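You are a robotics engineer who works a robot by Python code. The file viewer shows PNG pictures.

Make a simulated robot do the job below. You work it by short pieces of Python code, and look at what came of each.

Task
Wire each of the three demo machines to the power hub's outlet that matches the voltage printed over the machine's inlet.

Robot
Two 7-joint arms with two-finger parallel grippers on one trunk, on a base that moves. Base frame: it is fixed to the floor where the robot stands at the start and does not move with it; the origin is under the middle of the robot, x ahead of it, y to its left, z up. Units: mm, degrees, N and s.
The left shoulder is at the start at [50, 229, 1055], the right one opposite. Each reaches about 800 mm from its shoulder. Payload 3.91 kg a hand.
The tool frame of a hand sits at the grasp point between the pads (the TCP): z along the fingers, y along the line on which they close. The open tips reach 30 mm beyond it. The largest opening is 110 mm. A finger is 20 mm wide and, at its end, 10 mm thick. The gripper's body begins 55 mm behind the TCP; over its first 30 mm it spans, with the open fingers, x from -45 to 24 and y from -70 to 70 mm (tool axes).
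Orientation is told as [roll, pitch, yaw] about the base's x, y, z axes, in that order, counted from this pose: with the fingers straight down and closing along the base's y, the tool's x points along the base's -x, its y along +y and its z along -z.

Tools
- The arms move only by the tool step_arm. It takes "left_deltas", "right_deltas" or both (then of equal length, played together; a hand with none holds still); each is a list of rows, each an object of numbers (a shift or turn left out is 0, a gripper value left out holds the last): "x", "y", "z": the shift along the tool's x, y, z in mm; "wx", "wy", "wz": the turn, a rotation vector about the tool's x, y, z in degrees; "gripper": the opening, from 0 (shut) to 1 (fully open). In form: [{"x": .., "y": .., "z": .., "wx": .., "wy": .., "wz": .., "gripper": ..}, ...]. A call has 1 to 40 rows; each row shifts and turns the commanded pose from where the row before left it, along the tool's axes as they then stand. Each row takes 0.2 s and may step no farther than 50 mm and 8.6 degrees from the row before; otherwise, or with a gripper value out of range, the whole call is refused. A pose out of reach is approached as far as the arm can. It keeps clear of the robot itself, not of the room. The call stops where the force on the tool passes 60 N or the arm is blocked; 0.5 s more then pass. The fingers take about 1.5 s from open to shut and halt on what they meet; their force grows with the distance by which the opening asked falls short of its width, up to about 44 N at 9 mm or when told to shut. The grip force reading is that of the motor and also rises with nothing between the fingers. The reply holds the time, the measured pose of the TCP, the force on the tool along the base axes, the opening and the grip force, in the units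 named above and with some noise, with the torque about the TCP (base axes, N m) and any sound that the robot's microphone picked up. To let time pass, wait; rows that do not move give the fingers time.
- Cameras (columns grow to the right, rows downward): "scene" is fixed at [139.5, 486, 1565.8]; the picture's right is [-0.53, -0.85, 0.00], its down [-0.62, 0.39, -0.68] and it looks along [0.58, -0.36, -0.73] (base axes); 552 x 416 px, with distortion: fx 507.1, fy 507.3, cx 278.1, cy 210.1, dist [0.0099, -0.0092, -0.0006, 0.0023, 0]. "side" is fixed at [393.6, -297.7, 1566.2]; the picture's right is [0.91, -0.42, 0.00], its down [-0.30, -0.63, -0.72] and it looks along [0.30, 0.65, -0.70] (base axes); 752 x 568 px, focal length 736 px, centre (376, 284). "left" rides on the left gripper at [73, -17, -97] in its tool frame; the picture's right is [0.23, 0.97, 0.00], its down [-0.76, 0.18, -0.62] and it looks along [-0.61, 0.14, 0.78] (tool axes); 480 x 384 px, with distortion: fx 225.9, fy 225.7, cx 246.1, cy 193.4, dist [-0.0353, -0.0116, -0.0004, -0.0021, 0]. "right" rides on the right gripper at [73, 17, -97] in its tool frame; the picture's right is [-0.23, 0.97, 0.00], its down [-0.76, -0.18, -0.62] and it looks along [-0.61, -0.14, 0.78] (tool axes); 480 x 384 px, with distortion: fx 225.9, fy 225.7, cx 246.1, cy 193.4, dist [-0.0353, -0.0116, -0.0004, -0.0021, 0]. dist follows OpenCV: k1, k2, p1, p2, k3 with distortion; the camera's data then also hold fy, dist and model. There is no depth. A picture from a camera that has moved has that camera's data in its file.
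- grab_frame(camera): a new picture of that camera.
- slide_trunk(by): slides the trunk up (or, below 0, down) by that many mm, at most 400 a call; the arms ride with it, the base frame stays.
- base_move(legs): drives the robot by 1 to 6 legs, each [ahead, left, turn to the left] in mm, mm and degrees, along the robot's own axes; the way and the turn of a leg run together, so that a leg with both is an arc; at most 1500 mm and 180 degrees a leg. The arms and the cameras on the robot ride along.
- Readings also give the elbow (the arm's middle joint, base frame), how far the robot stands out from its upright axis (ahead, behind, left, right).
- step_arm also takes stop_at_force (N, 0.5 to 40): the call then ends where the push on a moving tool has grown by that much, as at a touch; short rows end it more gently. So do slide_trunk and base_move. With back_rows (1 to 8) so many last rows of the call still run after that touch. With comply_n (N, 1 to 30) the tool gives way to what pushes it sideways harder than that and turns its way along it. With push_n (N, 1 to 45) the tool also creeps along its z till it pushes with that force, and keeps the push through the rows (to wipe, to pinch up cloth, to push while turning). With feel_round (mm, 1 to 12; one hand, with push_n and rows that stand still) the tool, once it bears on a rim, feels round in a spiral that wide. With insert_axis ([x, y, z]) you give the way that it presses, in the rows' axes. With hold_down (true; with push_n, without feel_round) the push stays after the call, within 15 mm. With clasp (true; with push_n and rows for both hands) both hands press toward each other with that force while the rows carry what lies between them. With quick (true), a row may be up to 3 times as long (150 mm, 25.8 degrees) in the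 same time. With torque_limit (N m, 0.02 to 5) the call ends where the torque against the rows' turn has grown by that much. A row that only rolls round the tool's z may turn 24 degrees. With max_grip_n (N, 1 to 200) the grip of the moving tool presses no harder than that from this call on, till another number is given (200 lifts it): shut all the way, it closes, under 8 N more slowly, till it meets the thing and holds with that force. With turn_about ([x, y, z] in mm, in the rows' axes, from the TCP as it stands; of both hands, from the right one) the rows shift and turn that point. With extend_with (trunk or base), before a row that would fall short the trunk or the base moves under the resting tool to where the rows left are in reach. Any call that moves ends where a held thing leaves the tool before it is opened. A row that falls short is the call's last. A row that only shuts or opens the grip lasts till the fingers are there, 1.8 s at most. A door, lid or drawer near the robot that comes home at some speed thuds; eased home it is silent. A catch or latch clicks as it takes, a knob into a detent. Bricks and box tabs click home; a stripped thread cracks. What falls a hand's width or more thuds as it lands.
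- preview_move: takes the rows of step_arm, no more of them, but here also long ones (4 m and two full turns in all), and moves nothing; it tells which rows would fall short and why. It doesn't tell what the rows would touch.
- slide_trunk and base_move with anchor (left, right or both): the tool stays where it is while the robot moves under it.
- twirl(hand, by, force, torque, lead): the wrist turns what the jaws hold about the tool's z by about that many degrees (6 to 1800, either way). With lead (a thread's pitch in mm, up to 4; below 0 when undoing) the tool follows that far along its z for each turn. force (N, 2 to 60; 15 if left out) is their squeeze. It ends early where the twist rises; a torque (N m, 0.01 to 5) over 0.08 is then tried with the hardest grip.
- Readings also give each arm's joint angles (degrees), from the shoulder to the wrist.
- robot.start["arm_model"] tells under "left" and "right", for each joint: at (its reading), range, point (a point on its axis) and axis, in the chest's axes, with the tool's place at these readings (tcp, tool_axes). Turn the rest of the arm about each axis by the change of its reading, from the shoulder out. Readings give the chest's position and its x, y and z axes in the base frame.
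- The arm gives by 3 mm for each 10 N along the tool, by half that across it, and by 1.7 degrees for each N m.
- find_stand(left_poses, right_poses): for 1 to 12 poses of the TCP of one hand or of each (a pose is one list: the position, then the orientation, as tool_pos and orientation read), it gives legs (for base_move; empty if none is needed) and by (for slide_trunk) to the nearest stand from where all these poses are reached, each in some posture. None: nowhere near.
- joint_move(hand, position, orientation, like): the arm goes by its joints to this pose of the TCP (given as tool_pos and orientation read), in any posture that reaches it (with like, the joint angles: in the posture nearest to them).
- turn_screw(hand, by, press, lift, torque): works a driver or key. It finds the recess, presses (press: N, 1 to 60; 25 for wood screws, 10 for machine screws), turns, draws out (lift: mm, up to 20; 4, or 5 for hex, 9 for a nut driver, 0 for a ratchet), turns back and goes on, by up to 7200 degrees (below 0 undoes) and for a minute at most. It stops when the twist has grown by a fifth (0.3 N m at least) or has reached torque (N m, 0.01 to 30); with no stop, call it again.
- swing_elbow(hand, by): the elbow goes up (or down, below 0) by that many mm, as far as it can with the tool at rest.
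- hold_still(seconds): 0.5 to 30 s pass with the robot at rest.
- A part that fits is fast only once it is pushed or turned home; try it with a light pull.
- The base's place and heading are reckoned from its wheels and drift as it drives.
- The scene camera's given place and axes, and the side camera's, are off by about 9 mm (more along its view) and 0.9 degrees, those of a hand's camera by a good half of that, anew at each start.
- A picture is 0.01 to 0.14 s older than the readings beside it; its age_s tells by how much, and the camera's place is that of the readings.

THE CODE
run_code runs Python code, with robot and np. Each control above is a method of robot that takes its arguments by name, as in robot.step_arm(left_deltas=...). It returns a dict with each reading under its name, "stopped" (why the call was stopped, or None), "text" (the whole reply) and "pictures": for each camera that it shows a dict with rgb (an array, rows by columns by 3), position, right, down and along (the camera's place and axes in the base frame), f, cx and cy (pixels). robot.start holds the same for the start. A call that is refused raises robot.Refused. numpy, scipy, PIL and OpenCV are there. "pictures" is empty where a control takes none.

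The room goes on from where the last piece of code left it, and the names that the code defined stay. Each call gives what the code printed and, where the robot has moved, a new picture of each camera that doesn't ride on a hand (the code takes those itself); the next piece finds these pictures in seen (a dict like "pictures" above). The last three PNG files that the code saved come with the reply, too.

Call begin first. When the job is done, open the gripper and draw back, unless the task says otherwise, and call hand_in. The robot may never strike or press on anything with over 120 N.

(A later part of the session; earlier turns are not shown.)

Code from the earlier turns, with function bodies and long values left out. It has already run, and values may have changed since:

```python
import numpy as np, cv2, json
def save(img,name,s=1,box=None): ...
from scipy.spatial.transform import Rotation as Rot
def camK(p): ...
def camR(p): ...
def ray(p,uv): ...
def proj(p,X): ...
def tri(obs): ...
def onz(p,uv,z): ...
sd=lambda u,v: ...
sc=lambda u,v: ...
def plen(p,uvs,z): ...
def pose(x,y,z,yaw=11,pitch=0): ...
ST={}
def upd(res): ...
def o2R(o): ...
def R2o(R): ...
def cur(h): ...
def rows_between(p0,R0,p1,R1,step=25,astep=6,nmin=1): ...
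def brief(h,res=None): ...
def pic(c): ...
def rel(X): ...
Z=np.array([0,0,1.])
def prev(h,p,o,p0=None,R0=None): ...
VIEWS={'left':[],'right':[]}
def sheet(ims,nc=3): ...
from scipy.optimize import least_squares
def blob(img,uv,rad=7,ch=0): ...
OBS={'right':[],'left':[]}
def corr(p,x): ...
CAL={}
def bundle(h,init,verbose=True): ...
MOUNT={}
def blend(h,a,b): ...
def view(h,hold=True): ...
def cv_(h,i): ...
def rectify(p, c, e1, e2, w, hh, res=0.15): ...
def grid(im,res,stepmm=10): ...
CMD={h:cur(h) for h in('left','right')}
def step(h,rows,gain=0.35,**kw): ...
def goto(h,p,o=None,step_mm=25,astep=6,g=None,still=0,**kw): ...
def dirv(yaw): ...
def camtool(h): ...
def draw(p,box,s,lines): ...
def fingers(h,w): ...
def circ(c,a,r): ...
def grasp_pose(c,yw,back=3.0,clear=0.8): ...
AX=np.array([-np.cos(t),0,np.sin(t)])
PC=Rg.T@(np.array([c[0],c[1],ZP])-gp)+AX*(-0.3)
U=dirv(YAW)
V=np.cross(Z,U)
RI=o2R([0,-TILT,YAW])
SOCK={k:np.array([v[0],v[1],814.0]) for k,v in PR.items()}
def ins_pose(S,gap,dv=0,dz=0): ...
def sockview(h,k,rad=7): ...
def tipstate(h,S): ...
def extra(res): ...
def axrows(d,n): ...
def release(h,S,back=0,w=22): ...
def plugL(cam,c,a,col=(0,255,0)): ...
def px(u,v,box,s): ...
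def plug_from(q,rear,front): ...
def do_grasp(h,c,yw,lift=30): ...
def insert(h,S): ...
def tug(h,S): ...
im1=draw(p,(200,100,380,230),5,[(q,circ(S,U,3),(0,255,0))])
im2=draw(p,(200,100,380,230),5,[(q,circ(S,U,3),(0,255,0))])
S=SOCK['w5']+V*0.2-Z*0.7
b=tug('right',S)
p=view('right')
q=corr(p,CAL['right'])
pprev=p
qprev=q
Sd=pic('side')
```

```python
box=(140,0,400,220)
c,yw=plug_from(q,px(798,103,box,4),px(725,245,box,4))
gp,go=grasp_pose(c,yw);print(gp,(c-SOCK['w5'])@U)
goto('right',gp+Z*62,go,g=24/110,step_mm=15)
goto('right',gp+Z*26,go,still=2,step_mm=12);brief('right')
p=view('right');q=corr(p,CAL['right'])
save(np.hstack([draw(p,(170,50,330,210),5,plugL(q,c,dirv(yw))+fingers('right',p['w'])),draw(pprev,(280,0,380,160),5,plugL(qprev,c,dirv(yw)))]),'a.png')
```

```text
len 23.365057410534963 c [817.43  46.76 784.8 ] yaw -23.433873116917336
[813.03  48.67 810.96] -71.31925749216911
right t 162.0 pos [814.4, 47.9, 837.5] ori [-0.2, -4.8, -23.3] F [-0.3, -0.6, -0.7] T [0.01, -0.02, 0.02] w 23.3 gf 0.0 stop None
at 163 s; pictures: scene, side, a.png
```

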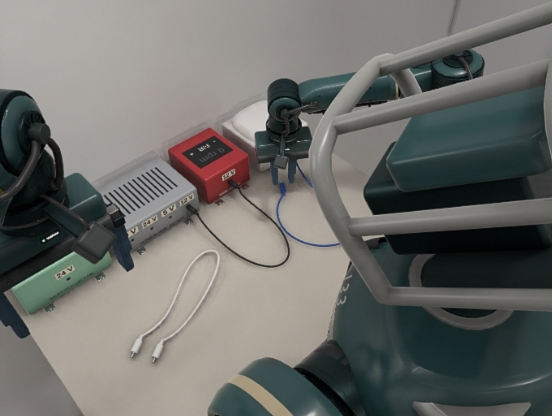

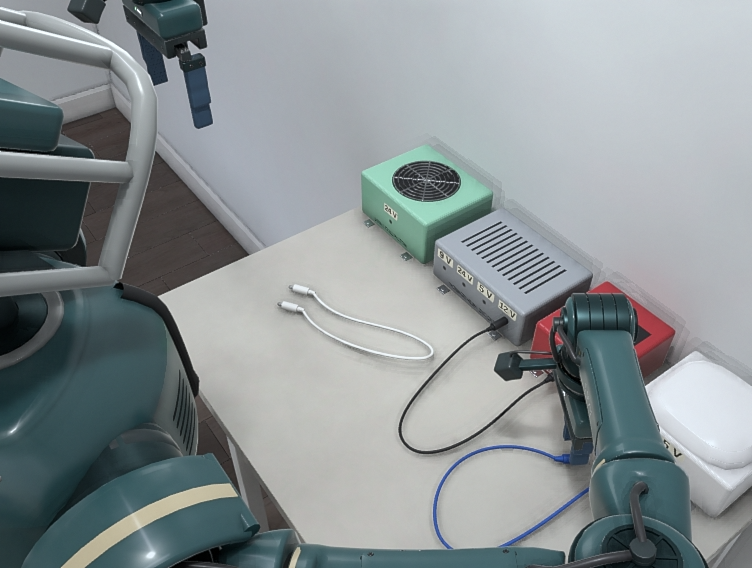

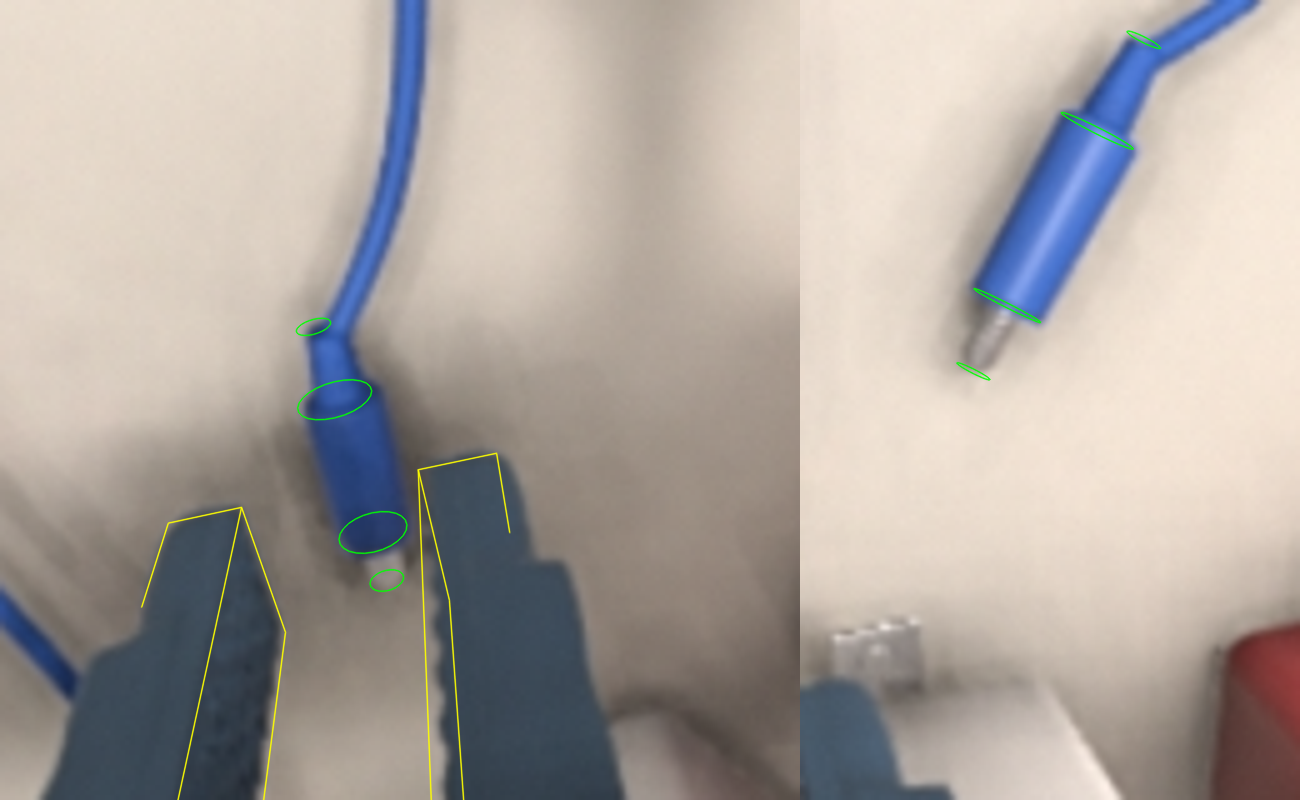

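```python
c=c+np.cross(Z,dirv(yw))*0.6+dirv(yw)*0.3;yw-=1.5
do_grasp('right',c,yw)
```

```text
right t 165.8 pos [815.2, 50.8, 811.0] ori [-0.1, -4.9, -25.1] F [0.3, 0.2, -0.6] T [0.0, -0.03, -0.01] w 23.3 gf 0.1 stop None
right t 167.5 pos [815.2, 50.8, 811.2] ori [-0.1, -4.9, -25.1] F [0.4, 0.3, 0.1] T [0.03, 0.0, -0.04] w 10.4 gf 44.0 stop None
right t 169.0 pos [814.8, 48.4, 842.8] ori [-0.1, -4.9, -25.1] F [0.6, -0.2, -0.2] T [0.04, 0.03, -0.01] w 10.4 gf 44.1 stop None
at 170 s; pictures: scene, side, a.png
```

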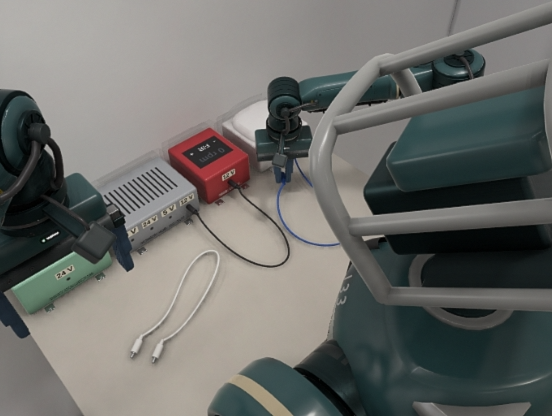

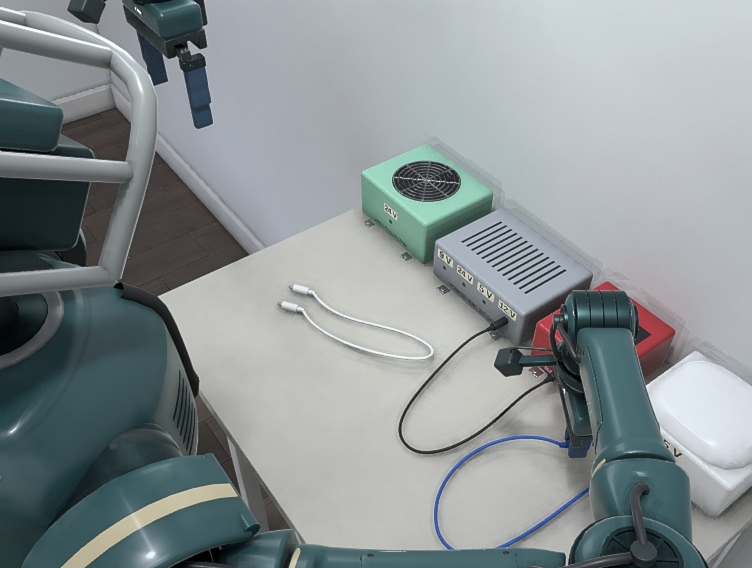

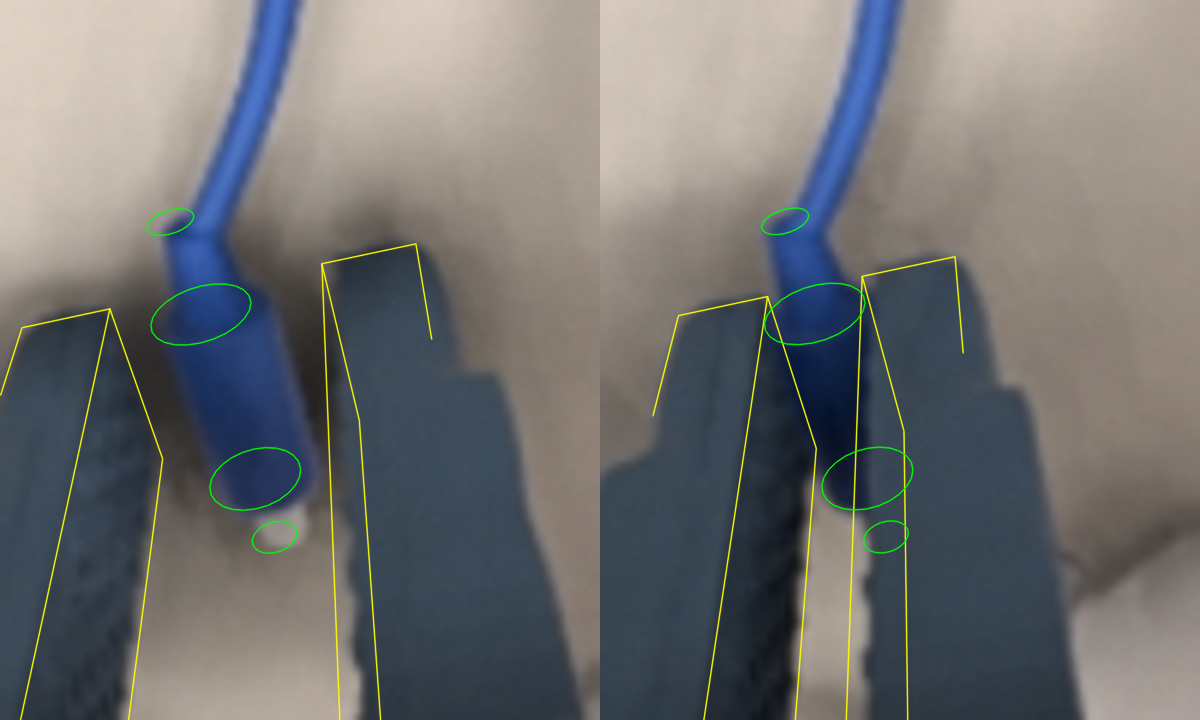

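```python
TIP=PC+AX*21.2
S=SOCK['h5']
res=goto('right',ins_pose(S,65,-235,100),RI,step_mm=8,astep=4,stop_at_force=3);brief('right')
if not res['stopped']:
    res=goto('right',ins_pose(S,60,0,100),RI,step_mm=8,stop_at_force=3);brief('right')
p=view('right');save(p['rgb'][:260],'a.png',2.5)
```

```text
right t 173.9 pos [797.6, 54.1, 941.9] ori [0.1, -5.3, 10.5] F [0.5, -0.1, 0.5] T [-0.03, -0.01, 0.02] w 10.4 gf 44.1 stop None
right t 183.7 pos [758.8, 284.8, 941.1] ori [0.0, -5.3, 10.5] F [0.7, 0.4, -0.6] T [0.04, 0.01, 0.0] w 10.4 gf 44.0 stop None
at 184 s; pictures: scene, side, a.png
```

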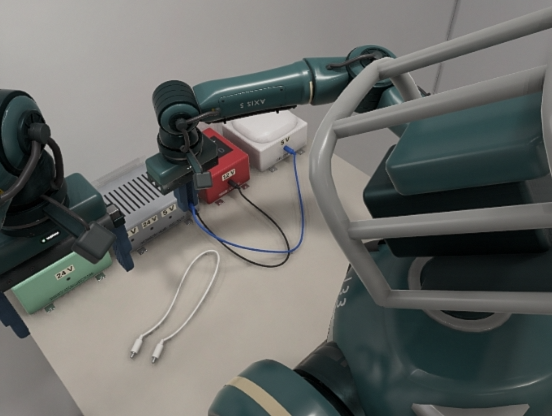

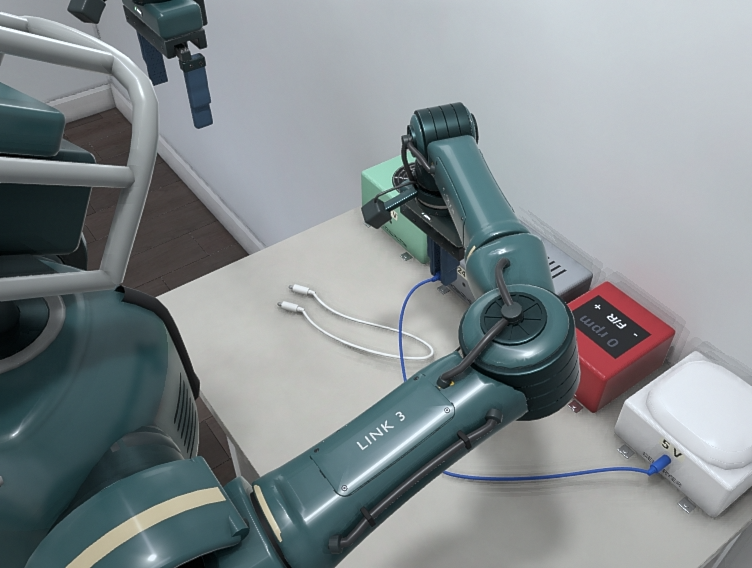

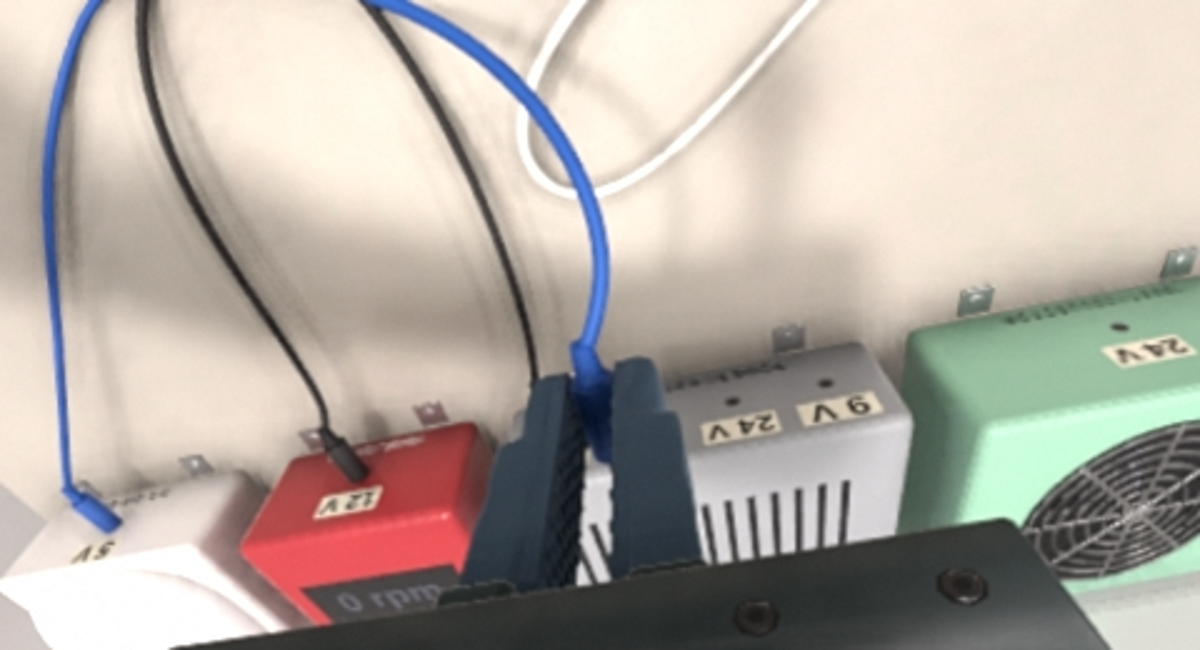

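```python
res=goto('right',ins_pose(S,20,10,30),RI,step_mm=8,stop_at_force=3)
res=goto('right',ins_pose(S,11,10,0),RI,step_mm=5,still=2,stop_at_force=3);brief('right')
p,q,c_,X1=sockview('right','h24')
mk=lambda q:[(q,circ(SOCK[k],U,3),(0,255,0)) for k in('h5','h24','h9')]
im1=draw(p,(160,100,380,230),5,mk(q))
goto('right',ins_pose(S,9,0),RI,step_mm=5,still=2);brief('right')
p,q,c_,X2=sockview('right','h24')
im2=draw(p,(160,100,380,230),5,mk(q))
save(np.vstack([im1,im2]),'a.png');tipstate('right',S)
```

```text
right t 190.0 pos [806.3, 303.0, 839.8] ori [0.0, -5.3, 10.5] F [0.3, 0.0, 0.1] T [0.01, 0.0, -0.02] w 10.4 gf 44.5 stop None
socket pred [297.04 191.19] seen [296.38 190.12] 72 dV,dZ -0.2788108856819994 -1.220348513462568
right t 192.1 pos [811.4, 293.4, 839.0] ori [-0.1, -4.9, 10.5] F [0.2, -0.3, -0.3] T [0.01, 0.03, 0.01] w 10.4 gf 43.7 stop None
socket pred [311.35 187.67] seen [310.42 185.46] 75 dV,dZ -0.14871131907464172 -2.422077437335247
  tip u,v,z [-7.9 -0.8 -1.2] F u,v,z [ 0.7 -0.7  0.1] T [-0.02, 0.0, 0.02] w 10.4
at 193 s; pictures: scene, side, a.png
```

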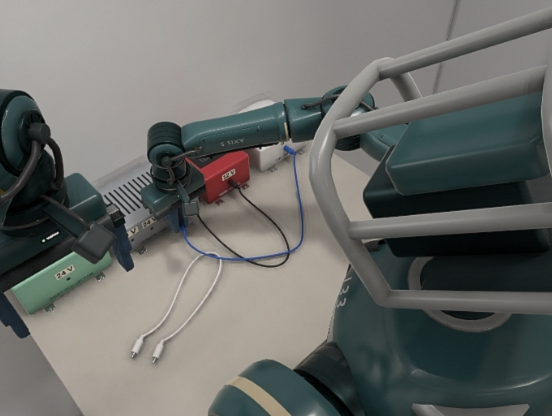

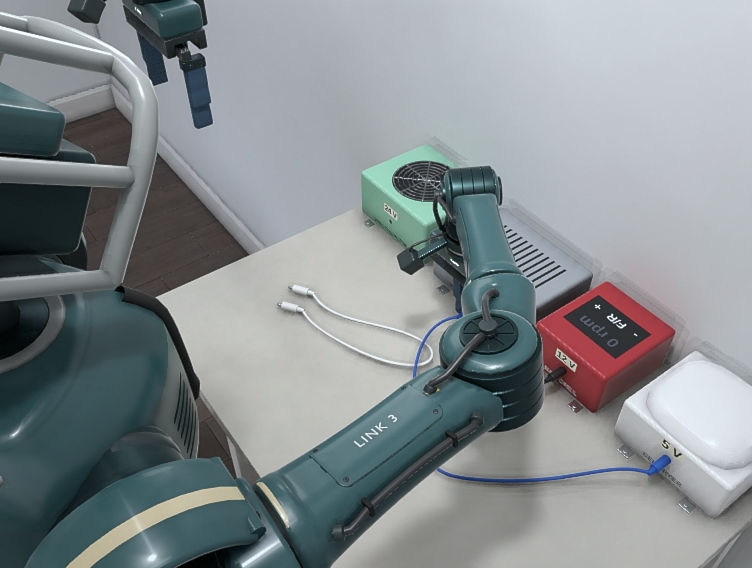

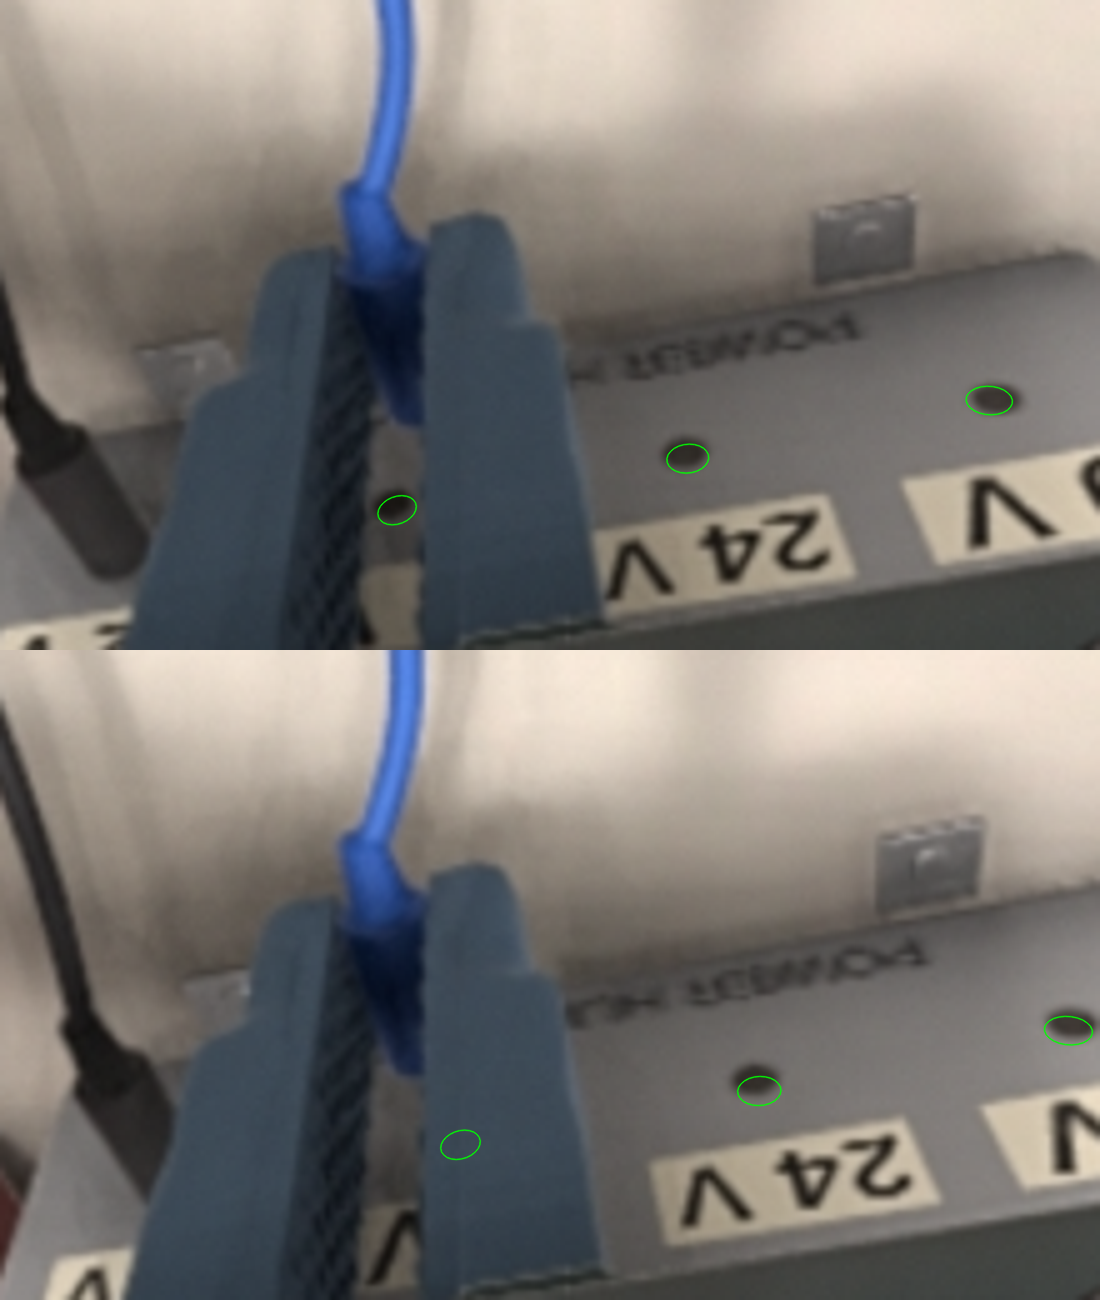

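```python
S=SOCK['h5']-Z*0.3
insert('right',S)
```

```text
tip u,v,z [-4.6 -0.6  0.9] F u,v,z [ 0.3  0.2 -0.5] T [-0.01, -0.03, 0.02] w 10.4
STOPPED stopped in row 14 (right hand): the force on the tool changed by as much as was asked; the commanded pose now lies on the row's line, as far along as the tool got
  tip u,v,z [0.8 0.4 1.2] F u,v,z [ 0.5 -0.7 -0.8] T [0.03, 0.02, 0.01] w 10.4
["stopped in row 14 (right hand): the force on the tool changed by as much as was asked; the commanded pose now lies on the row's line, as far along as the tool got"]
['the right tool went since the first touch: [7.2, 0.4, 1.2]', 'heard: snap', 'stopped in row 5 (right hand): it sank and bears again, or is held from two sides; the commanded pose is now the measured one']
  tip u,v,z [ 8.8 -1.2  0. ] F u,v,z [-4.2 -3.1  1.7] T [-0.05, -0.01, -0.05] w 10.4
  tip u,v,z [ 8.8 -1.1  0. ] F u,v,z [-4.2 -2.4  1.8] T [-0.07, 0.02, -0.05] w 10.4
at 206 s; pictures: scene, side, a.png
```

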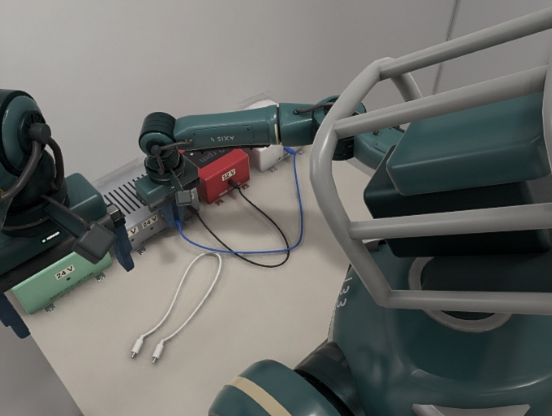

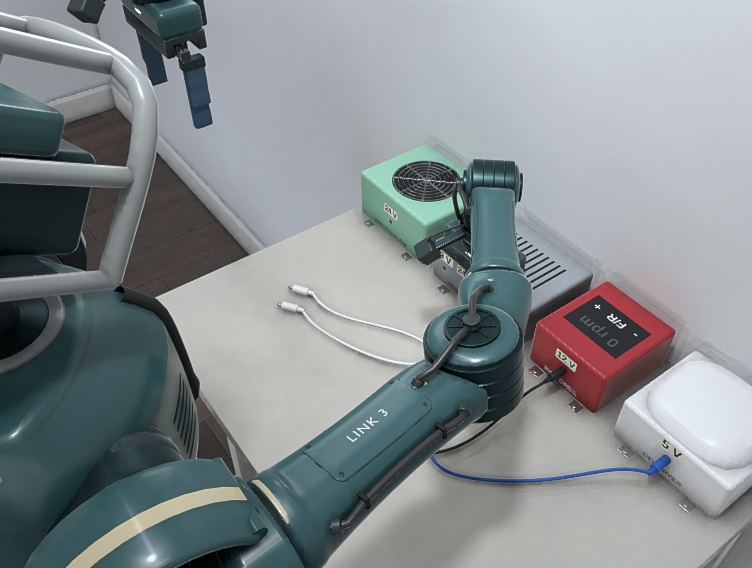

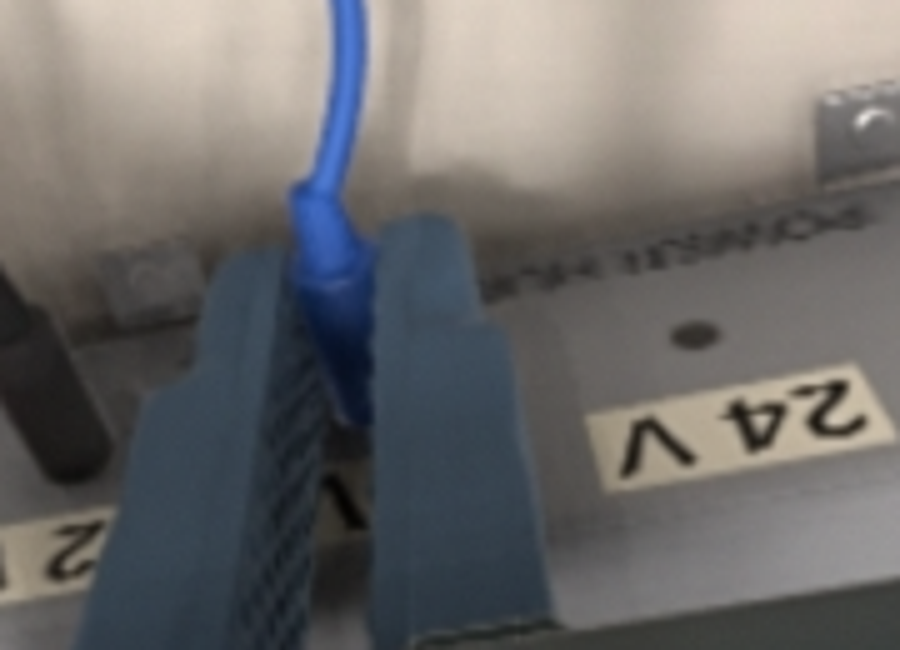

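```python
b=tug('right',S)
release('right',S,b)
goto('right',CMD['right'][0]+Z*10-U*10,step_mm=8,still=2)
goto('right',CMD['right'][0]+Z*5-U*5,step_mm=8,still=2,g=50/110)
p=view('right');q=corr(p,CAL['right'])
save(draw(p,(140,60,380,220),4,plugL(q,S-U*11,U)),'a.png')
goto('right',[740,200,960],[0,-5,10])
goto('right',[690,-130,1000],[0,-5,10]);brief('right');print(ST['right_joint angles'],ST['right_elbow'])
AM=robot.start['arm_model']
def fk(h,qj):
    m=AM[h];R=np.eye(3);t=np.zeros(3);pts=[]
    for a0,a,pt,ax in zip(m['at'],qj,m['point'],m['axis']):
        pt=np.array(pt);pts.append(R@pt+t)
        Rj=Rot.from_rotvec(np.radians(a-a0)*np.array(ax)/np.linalg.norm(ax)).as_matrix()
        t=t+R@(pt-Rj@pt);R=R@Rj
    return R@np.array(m['tcp'])+t,R@np.array(m['tool_axes']).T,np.array(pts)
qr=[93.7,16.2,-106.2,81.2,-94.3,74.7,-93.4]
pr_,Rr_,ptsr=fk('right',qr);print(pr_,R2o(Rr_),ptsr[3])
import itertools
for s in itertools.product([1,-1],repeat=4):
    ql=np.array(qr)*[1,1,s[0],1,s[1],s[2],s[3]]
    pl_,Rl_,ptsl=fk('left',ql)
    if np.linalg.norm(pl_-pr_*[1,-1,1])<30: print(s,ql,pl_,R2o(Rl_),ptsl[3])
```

```text
pull []
  tip u,v,z [ 8.8 -1.1  0.1] F u,v,z [6.6 2.3 1.7] T [0.06, -0.2, 0.04] w 10.4
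push []
  tip u,v,z [ 8.8 -1.1 -0. ] F u,v,z [-4.3 -1.4  3.4] T [-0.06, 0.0, -0.04] w 10.4
  tip u,v,z [ 8.8 -1.1 -0. ] F u,v,z [-4.4 -1.4  2.1] T [-0.04, 0.01, -0.02] w 10.4
[]
  tip u,v,z [ 8.7 -1.1  0. ] F u,v,z [-0.   0.4 -0.9] T [0.02, 0.0, -0.01] w 22.3
[]
right t 221.1 pos [689.4, -130.2, 999.8] ori [0.2, -5.2, 10.0] F [-0.2, -0.4, 0.7] T [0.0, 0.0, 0.0] w 50.2 gf 0.1 stop None
[113.7, 80.3, -88.7, 115.1, -78.4, 106.2, -143.2] [473.3, -329.2, 1079.9]
[ 530.43  -55.99 -245.73] [  0.08  -9.99 -20.23] [ 352.77 -297.02   13.96]
(1, 1, 1, 1) [  93.7   16.2 -106.2   81.2  -94.3   74.7  -93.4] [ 530.58   56.   -245.56] [ -0.08 -10.    20.24] [352.81 297.1   14.06]
(1, 1, 1, -1) [  93.7   16.2 -106.2   81.2  -94.3   74.7   93.4] [ 530.49   56.06 -245.57] [   1.28    9.92 -152.86] [352.81 297.1   14.06]
(1, -1, -1, 1) [  93.7   16.2 -106.2   81.2   94.3  -74.7  -93.4] [ 505.65   44.6  -248.39] [   0.8     1.7  -157.55] [352.81 297.1   14.06]
(1, -1, -1, -1) [  93.7   16.2 -106.2   81.2   94.3  -74.7   93.4] [ 505.73   44.55 -248.39] [-1.   -1.59 29.25] [352.81 297.1   14.06]
at 221 s; pictures: scene, side, a.png
```

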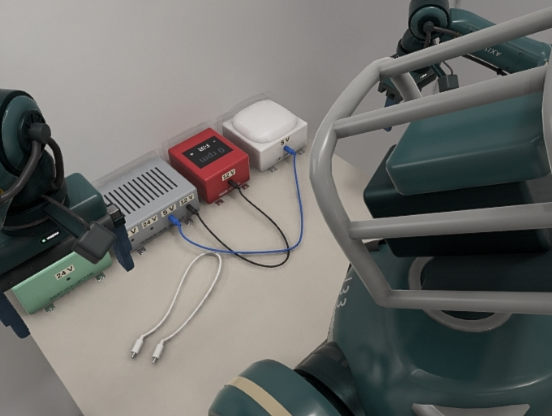

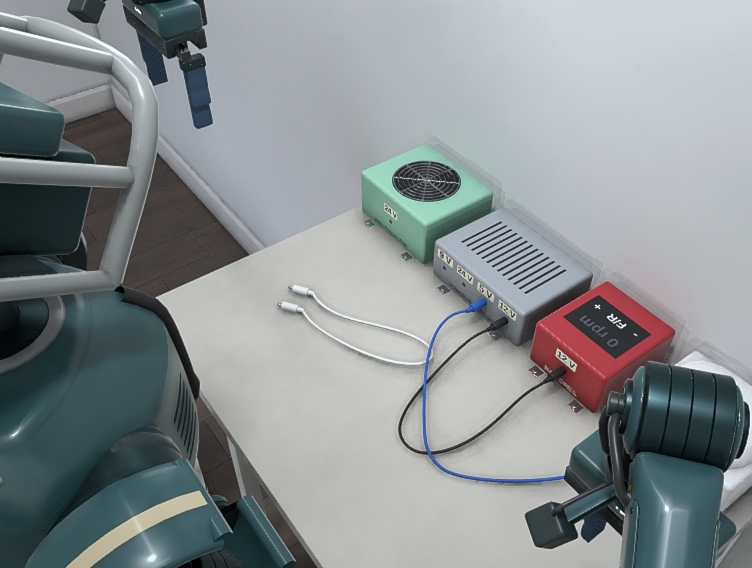

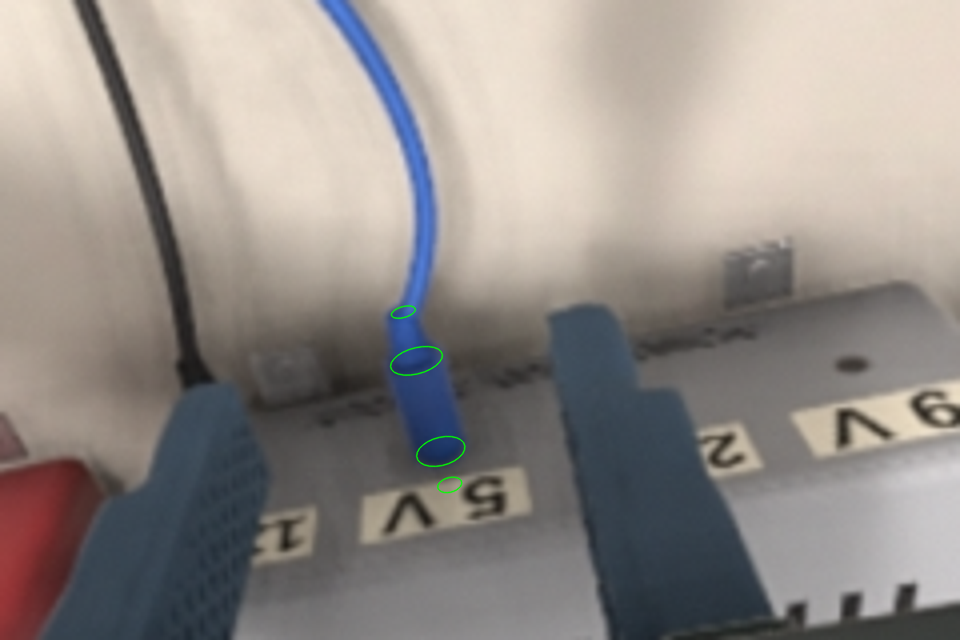

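```python
ch=np.array(ST['chest position']);CA=np.array(ST['chest axes']).T
def ik(h,p,R,q0):
    pc=CA.T@(np.array(p)-ch);Rc=CA.T@R
    rg=np.array(AM[h]['range'])
    def f(q):
        a,b,_=fk(h,q);return np.r_[a-pc,300*Rot.from_matrix(Rc.T@b).as_rotvec(),0.02*(q-q0)]
    s=least_squares(f,np.clip(q0,rg[:,0]+1,rg[:,1]-1),bounds=(rg[:,0],rg[:,1]));return s.x,np.linalg.norm(s.fun[:6])
tp=[660,480,1050]
ql,e=ik('left',tp,o2R([0,-10,10.5]),np.array([110,55,-90,105,-85,100,-125.]));print(ql,e)
q0=np.array(ST['left_joint angles'])
for a in np.linspace(0,1,9):
    p_,R_,pts=fk('left',q0+(ql-q0)*a);print(ch+CA@p_,R2o(CA@R_),ch+CA@pts[3])
```

```text
[ 113.95   50.64  -85.68  103.27  -77.68  102.56 -125.55] 0.0010264097121610789
[ 513.77  503.83 1139.04] [-0.12 -0.05 10.46] [ 285.73  666.7  1219.  ]
[ 500.17  566.29 1132.82] [-6.34 -3.12 23.06] [ 235.53  684.75 1184.38]
[ 492.91  609.76 1108.76] [-14.12  -2.83  31.25] [ 210.5   699.57 1135.95]
[ 503.01  628.02 1075.43] [-21.02  -0.69  34.21] [ 214.07  710.6  1086.27]
[ 531.59  619.89 1045.64] [-25.42   1.18  32.37] [ 243.61  716.77 1048.16]
[ 570.48  589.76 1028.62] [-26.13   1.31  27.32] [ 290.93  716.6  1031.8 ]
[ 608.54  547.37 1025.93] [-22.21  -0.72  21.01] [ 344.13  708.62 1042.46]
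[ 638.65  506.14 1033.84] [-13.34  -4.6   15.06] [ 390.35  691.68 1079.44]
[ 659.98  479.99 1050.  ] [  0.  -10.   10.5] [ 418.48  665.26 1136.55]
at 221 s; pictures: none, as the robot has not moved
```

```python
res=upd(robot.joint_move(hand='left',position=tp,orientation=[0,-10,10.5],like=[float(a) for a in ql]));print(extra(res))
CMD={h:cur(h) for h in('left','right')};brief('left');print(ST['left_joint angles'],ST['left_elbow'])
p=view('left');save(p['rgb'][:260],'a.png',2.5)
for k in('g24','h24'): print(prev('left',ins_pose(SOCK[k],-10),[0,-5,10.5]))
print(prev('left',[624,462,811],[0,-5,135]))
```

```text
[]
left t 226.0 pos [660.1, 479.7, 1049.9] ori [0.0, -10.0, 10.6] F [0.1, 0.2, 0.4] T [0.0, 0.02, 0.04] w 110.1 gf 0.1 stop None
[113.4, 50.8, -84.7, 103.5, -77.9, 103.1, -125.4] [417.6, 661.0, 1137.1]
every row is in reach
every row is in reach
every row is in reach
at 226 s; pictures: scene, side, a.png
```

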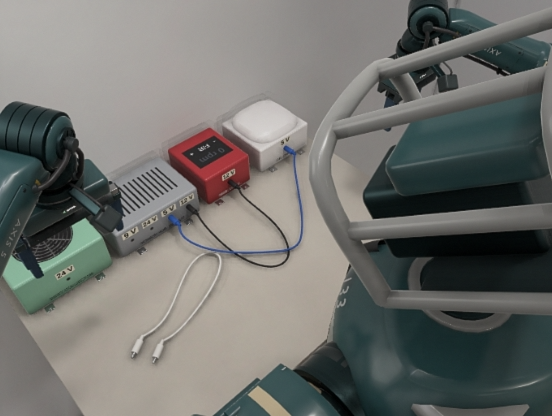

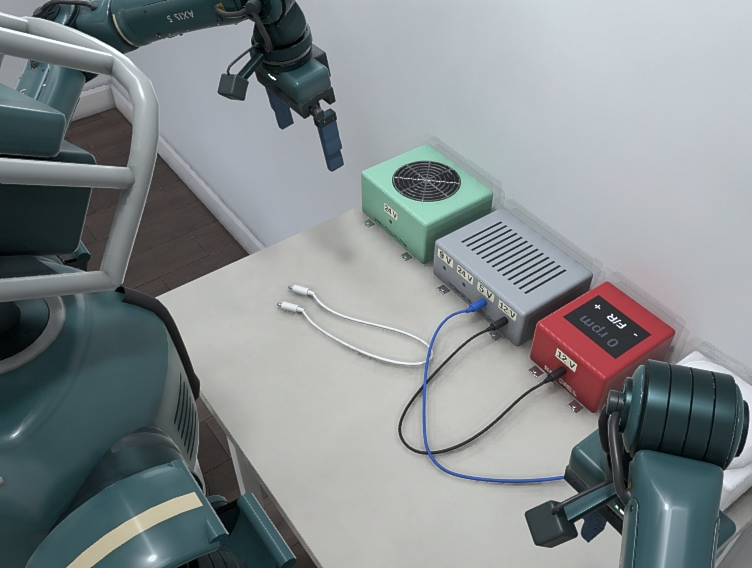

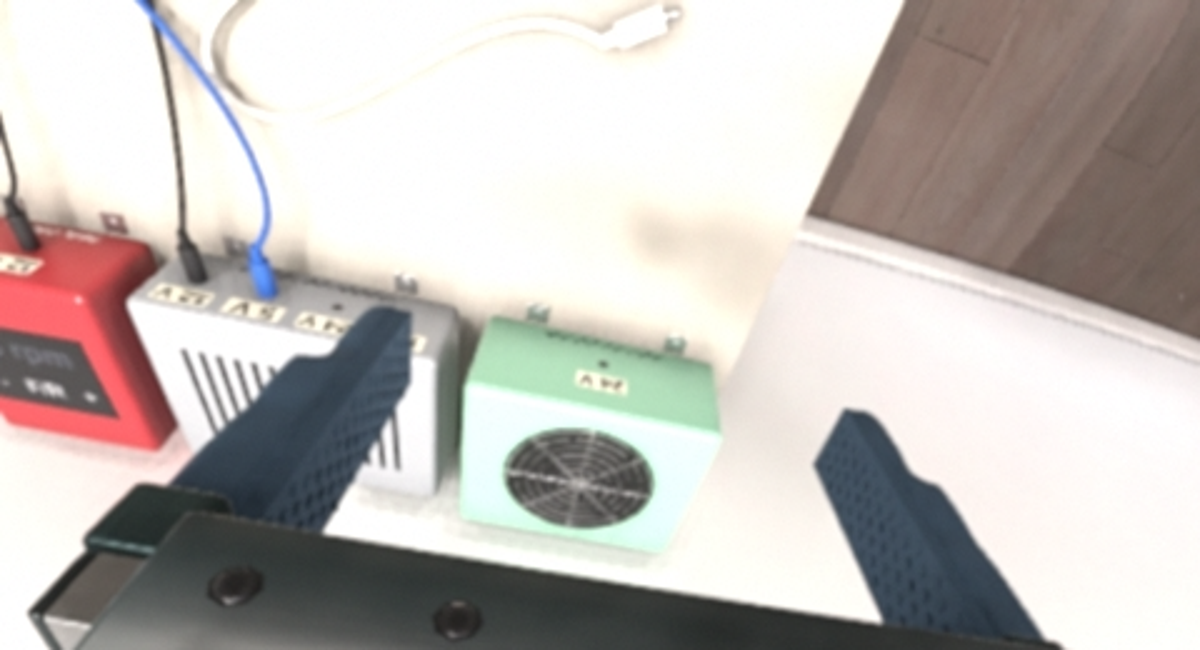

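```python
Rm=MOUNT['right'][1];M=np.diag([1,-1,1.]);RmL=M@Rm@np.diag([-1,1,1.])
v=VIEWS['left'][0];print(np.degrees(Rot.from_matrix(RmL.T@v['Rt'].T@v['R_raw']).as_rotvec()))
MOUNT['left']=(np.array([73,-17.,-97]),RmL)
plan=[('g24',-80,-10,55,[0,-10,10.5]),('g24',-70,-40,55,[0,-32,10.5]),('g24',-105,40,75,[0,-20,-22]),('g24',-105,-70,75,[0,-20,45]),
      ('h9',-70,10,55,[0,-10,10.5]),('h9',-70,0,55,[0,-32,10.5]),('h9',-105,60,75,[0,-20,-22]),('h24',-105,-20,75,[0,-20,45]),
      ('h9',-110,50,110,[15,-10,10.5]),('h9',-110,70,110,[-15,-10,10.5]),('g24',-60,0,45,[0,-5,10.5]),('h24',-60,20,55,[0,-5,10.5])]
ims=[]
for k,du,dv,dz,o in plan:
    tgt=SOCK[k]+U*du+V*dv+Z*dz
    t=prev('left',tgt,o)
    if 'every row' not in t: print(k,t);continue
    res=goto('left',tgt,o)
    if res['stopped']: break
    p=view('left');im=p['rgb'][:260].copy()
    for kk in('g24','h24','h9'):
        uv=proj(p,SOCK[kk])
        if np.abs(uv).max()<1000: cv2.circle(im,tuple(int(a) for a in uv),9,(255,0,0),1)
    ims.append(im)
save(sheet(ims),'a.png',1);print(len(VIEWS['left']))
```

```text
[-0.1  -0.06  0.05]
13
at 254 s; pictures: scene, side, a.png
```

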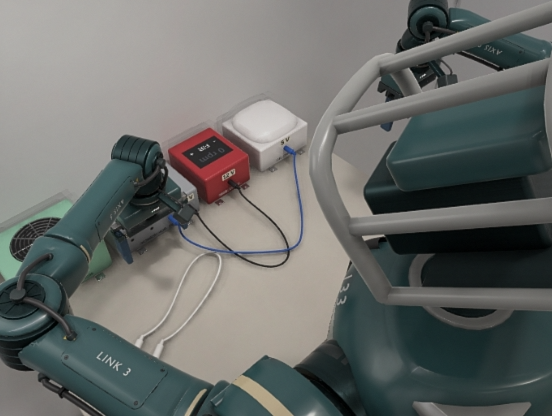

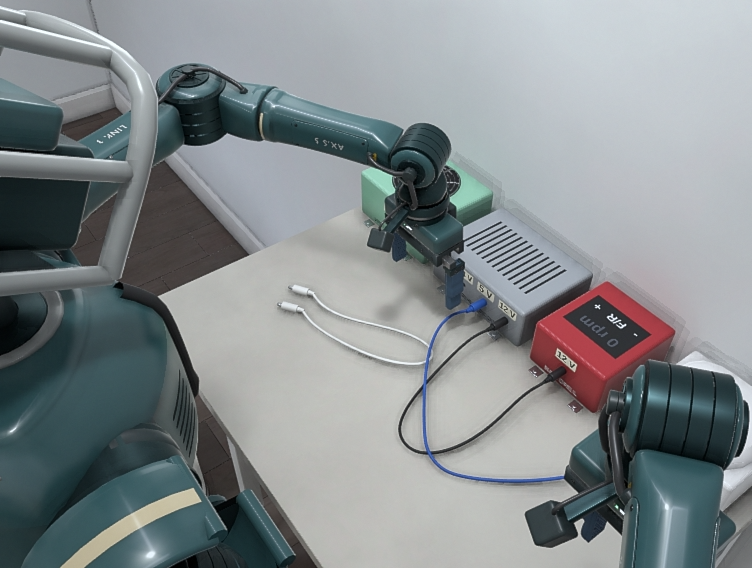

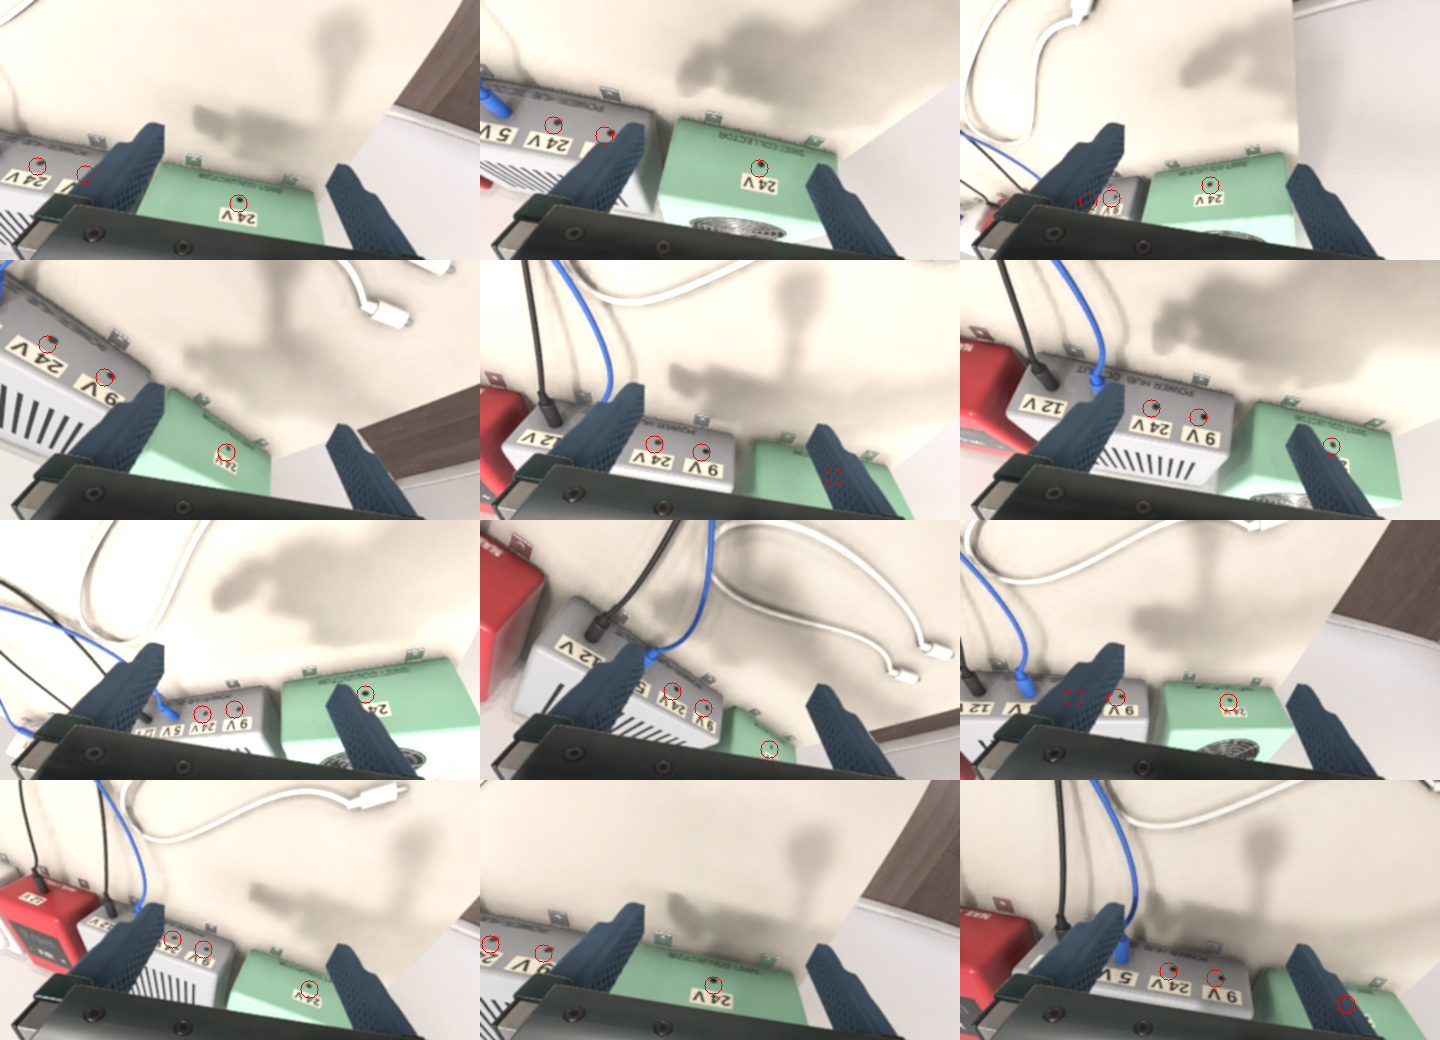

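```python
manL={1:{'g24':(240,200),'h24':(41,163)},2:{'g24':(760,165),'h24':(558,123),'h9':(610,133)},3:{'g24':(1210,184),'h9':(1114,197)},
4:{'g24':(228,448),'h24':(53,340),'h9':(110,376)},5:{'h24':(659,442),'h9':(706,451)},6:{'h24':(1156,407),'h9':(1203,417),'g24':(1333,444)},
7:{'h24':(205,714),'h9':(237,709),'g24':(365,693)},8:{'h24':(676,689),'h9':(707,707)},9:{'h9':(1120,696),'g24':(1229,700)},
10:{'h24':(175,938),'h9':(206,948),'g24':(309,986)},11:{'g24':(714,982),'h9':(549,950),'h24':(494,941)},12:{'h24':(1173,969),'h9':(1220,977)}}
OBS['left']=[]
for i,d in manL.items():
    for k,(u,v) in d.items():
        u-=480*((i-1)%3);v-=260*((i-1)//3)
        c_,n=blob(VIEWS['left'][i]['rgb'],(u,v),rad=6,ch=1);OBS['left'].append((i,k,c_))
PLf=bundle('left',SOCK)
pv=VIEWS['left'][5]
save(draw(pv,(90,100,430,260),4,fingers('left',110)),'b.png')
goto('left',[680,420,900],[0,-5,60],g=50/110)
goto('left',[630,432,880],[0,-5,134],g=50/110,still=2);brief('left');print(ST['left_joint angles'],ST['left_elbow'])
p=view('left');q=corr(p,CAL['left'])
save(draw(p,(120,0,380,220),4,fingers('left',p['w'])),'a.png')
```

```text
cal [-4.28, 4.07, -0.74, 0.13, 0.04, -0.6] [0.64, 0.71, 0.39, 0.12, 0.13, 0.08] rms 0.34469952969860795
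g24 [804.06 517.58 815.62] [0.4  0.41 0.66] d [-1.24 -4.96  1.62]
h24 [836.75 342.71 816.47] [0.35 0.39 0.55] d [ 0.17 -0.61  2.47]
h9 [828.46 385.84 816.4 ] [0.31 0.39 0.55] d [0.62 0.9  2.4 ]
[(1, 'g24', [-0.8, -0.7]), (1, 'h24', [-0.5, -0.8]), (8, 'h24', [-0.2, 0.6]), (8, 'h9', [-0.1, 0.7]), (12, 'h24', [-0.6, -0.2])]
left t 259.0 pos [630.0, 432.5, 881.1] ori [-0.1, -5.0, 134.0] F [0.4, 0.2, -0.3] T [-0.01, -0.01, 0.01] w 50.4 gf 0.0 stop None
[96.9, 46.6, -96.0, 112.8, -85.3, 92.2, 9.5] [454.5, 656.7, 1082.8]
at 260 s; pictures: scene, side, b.png, a.png
```

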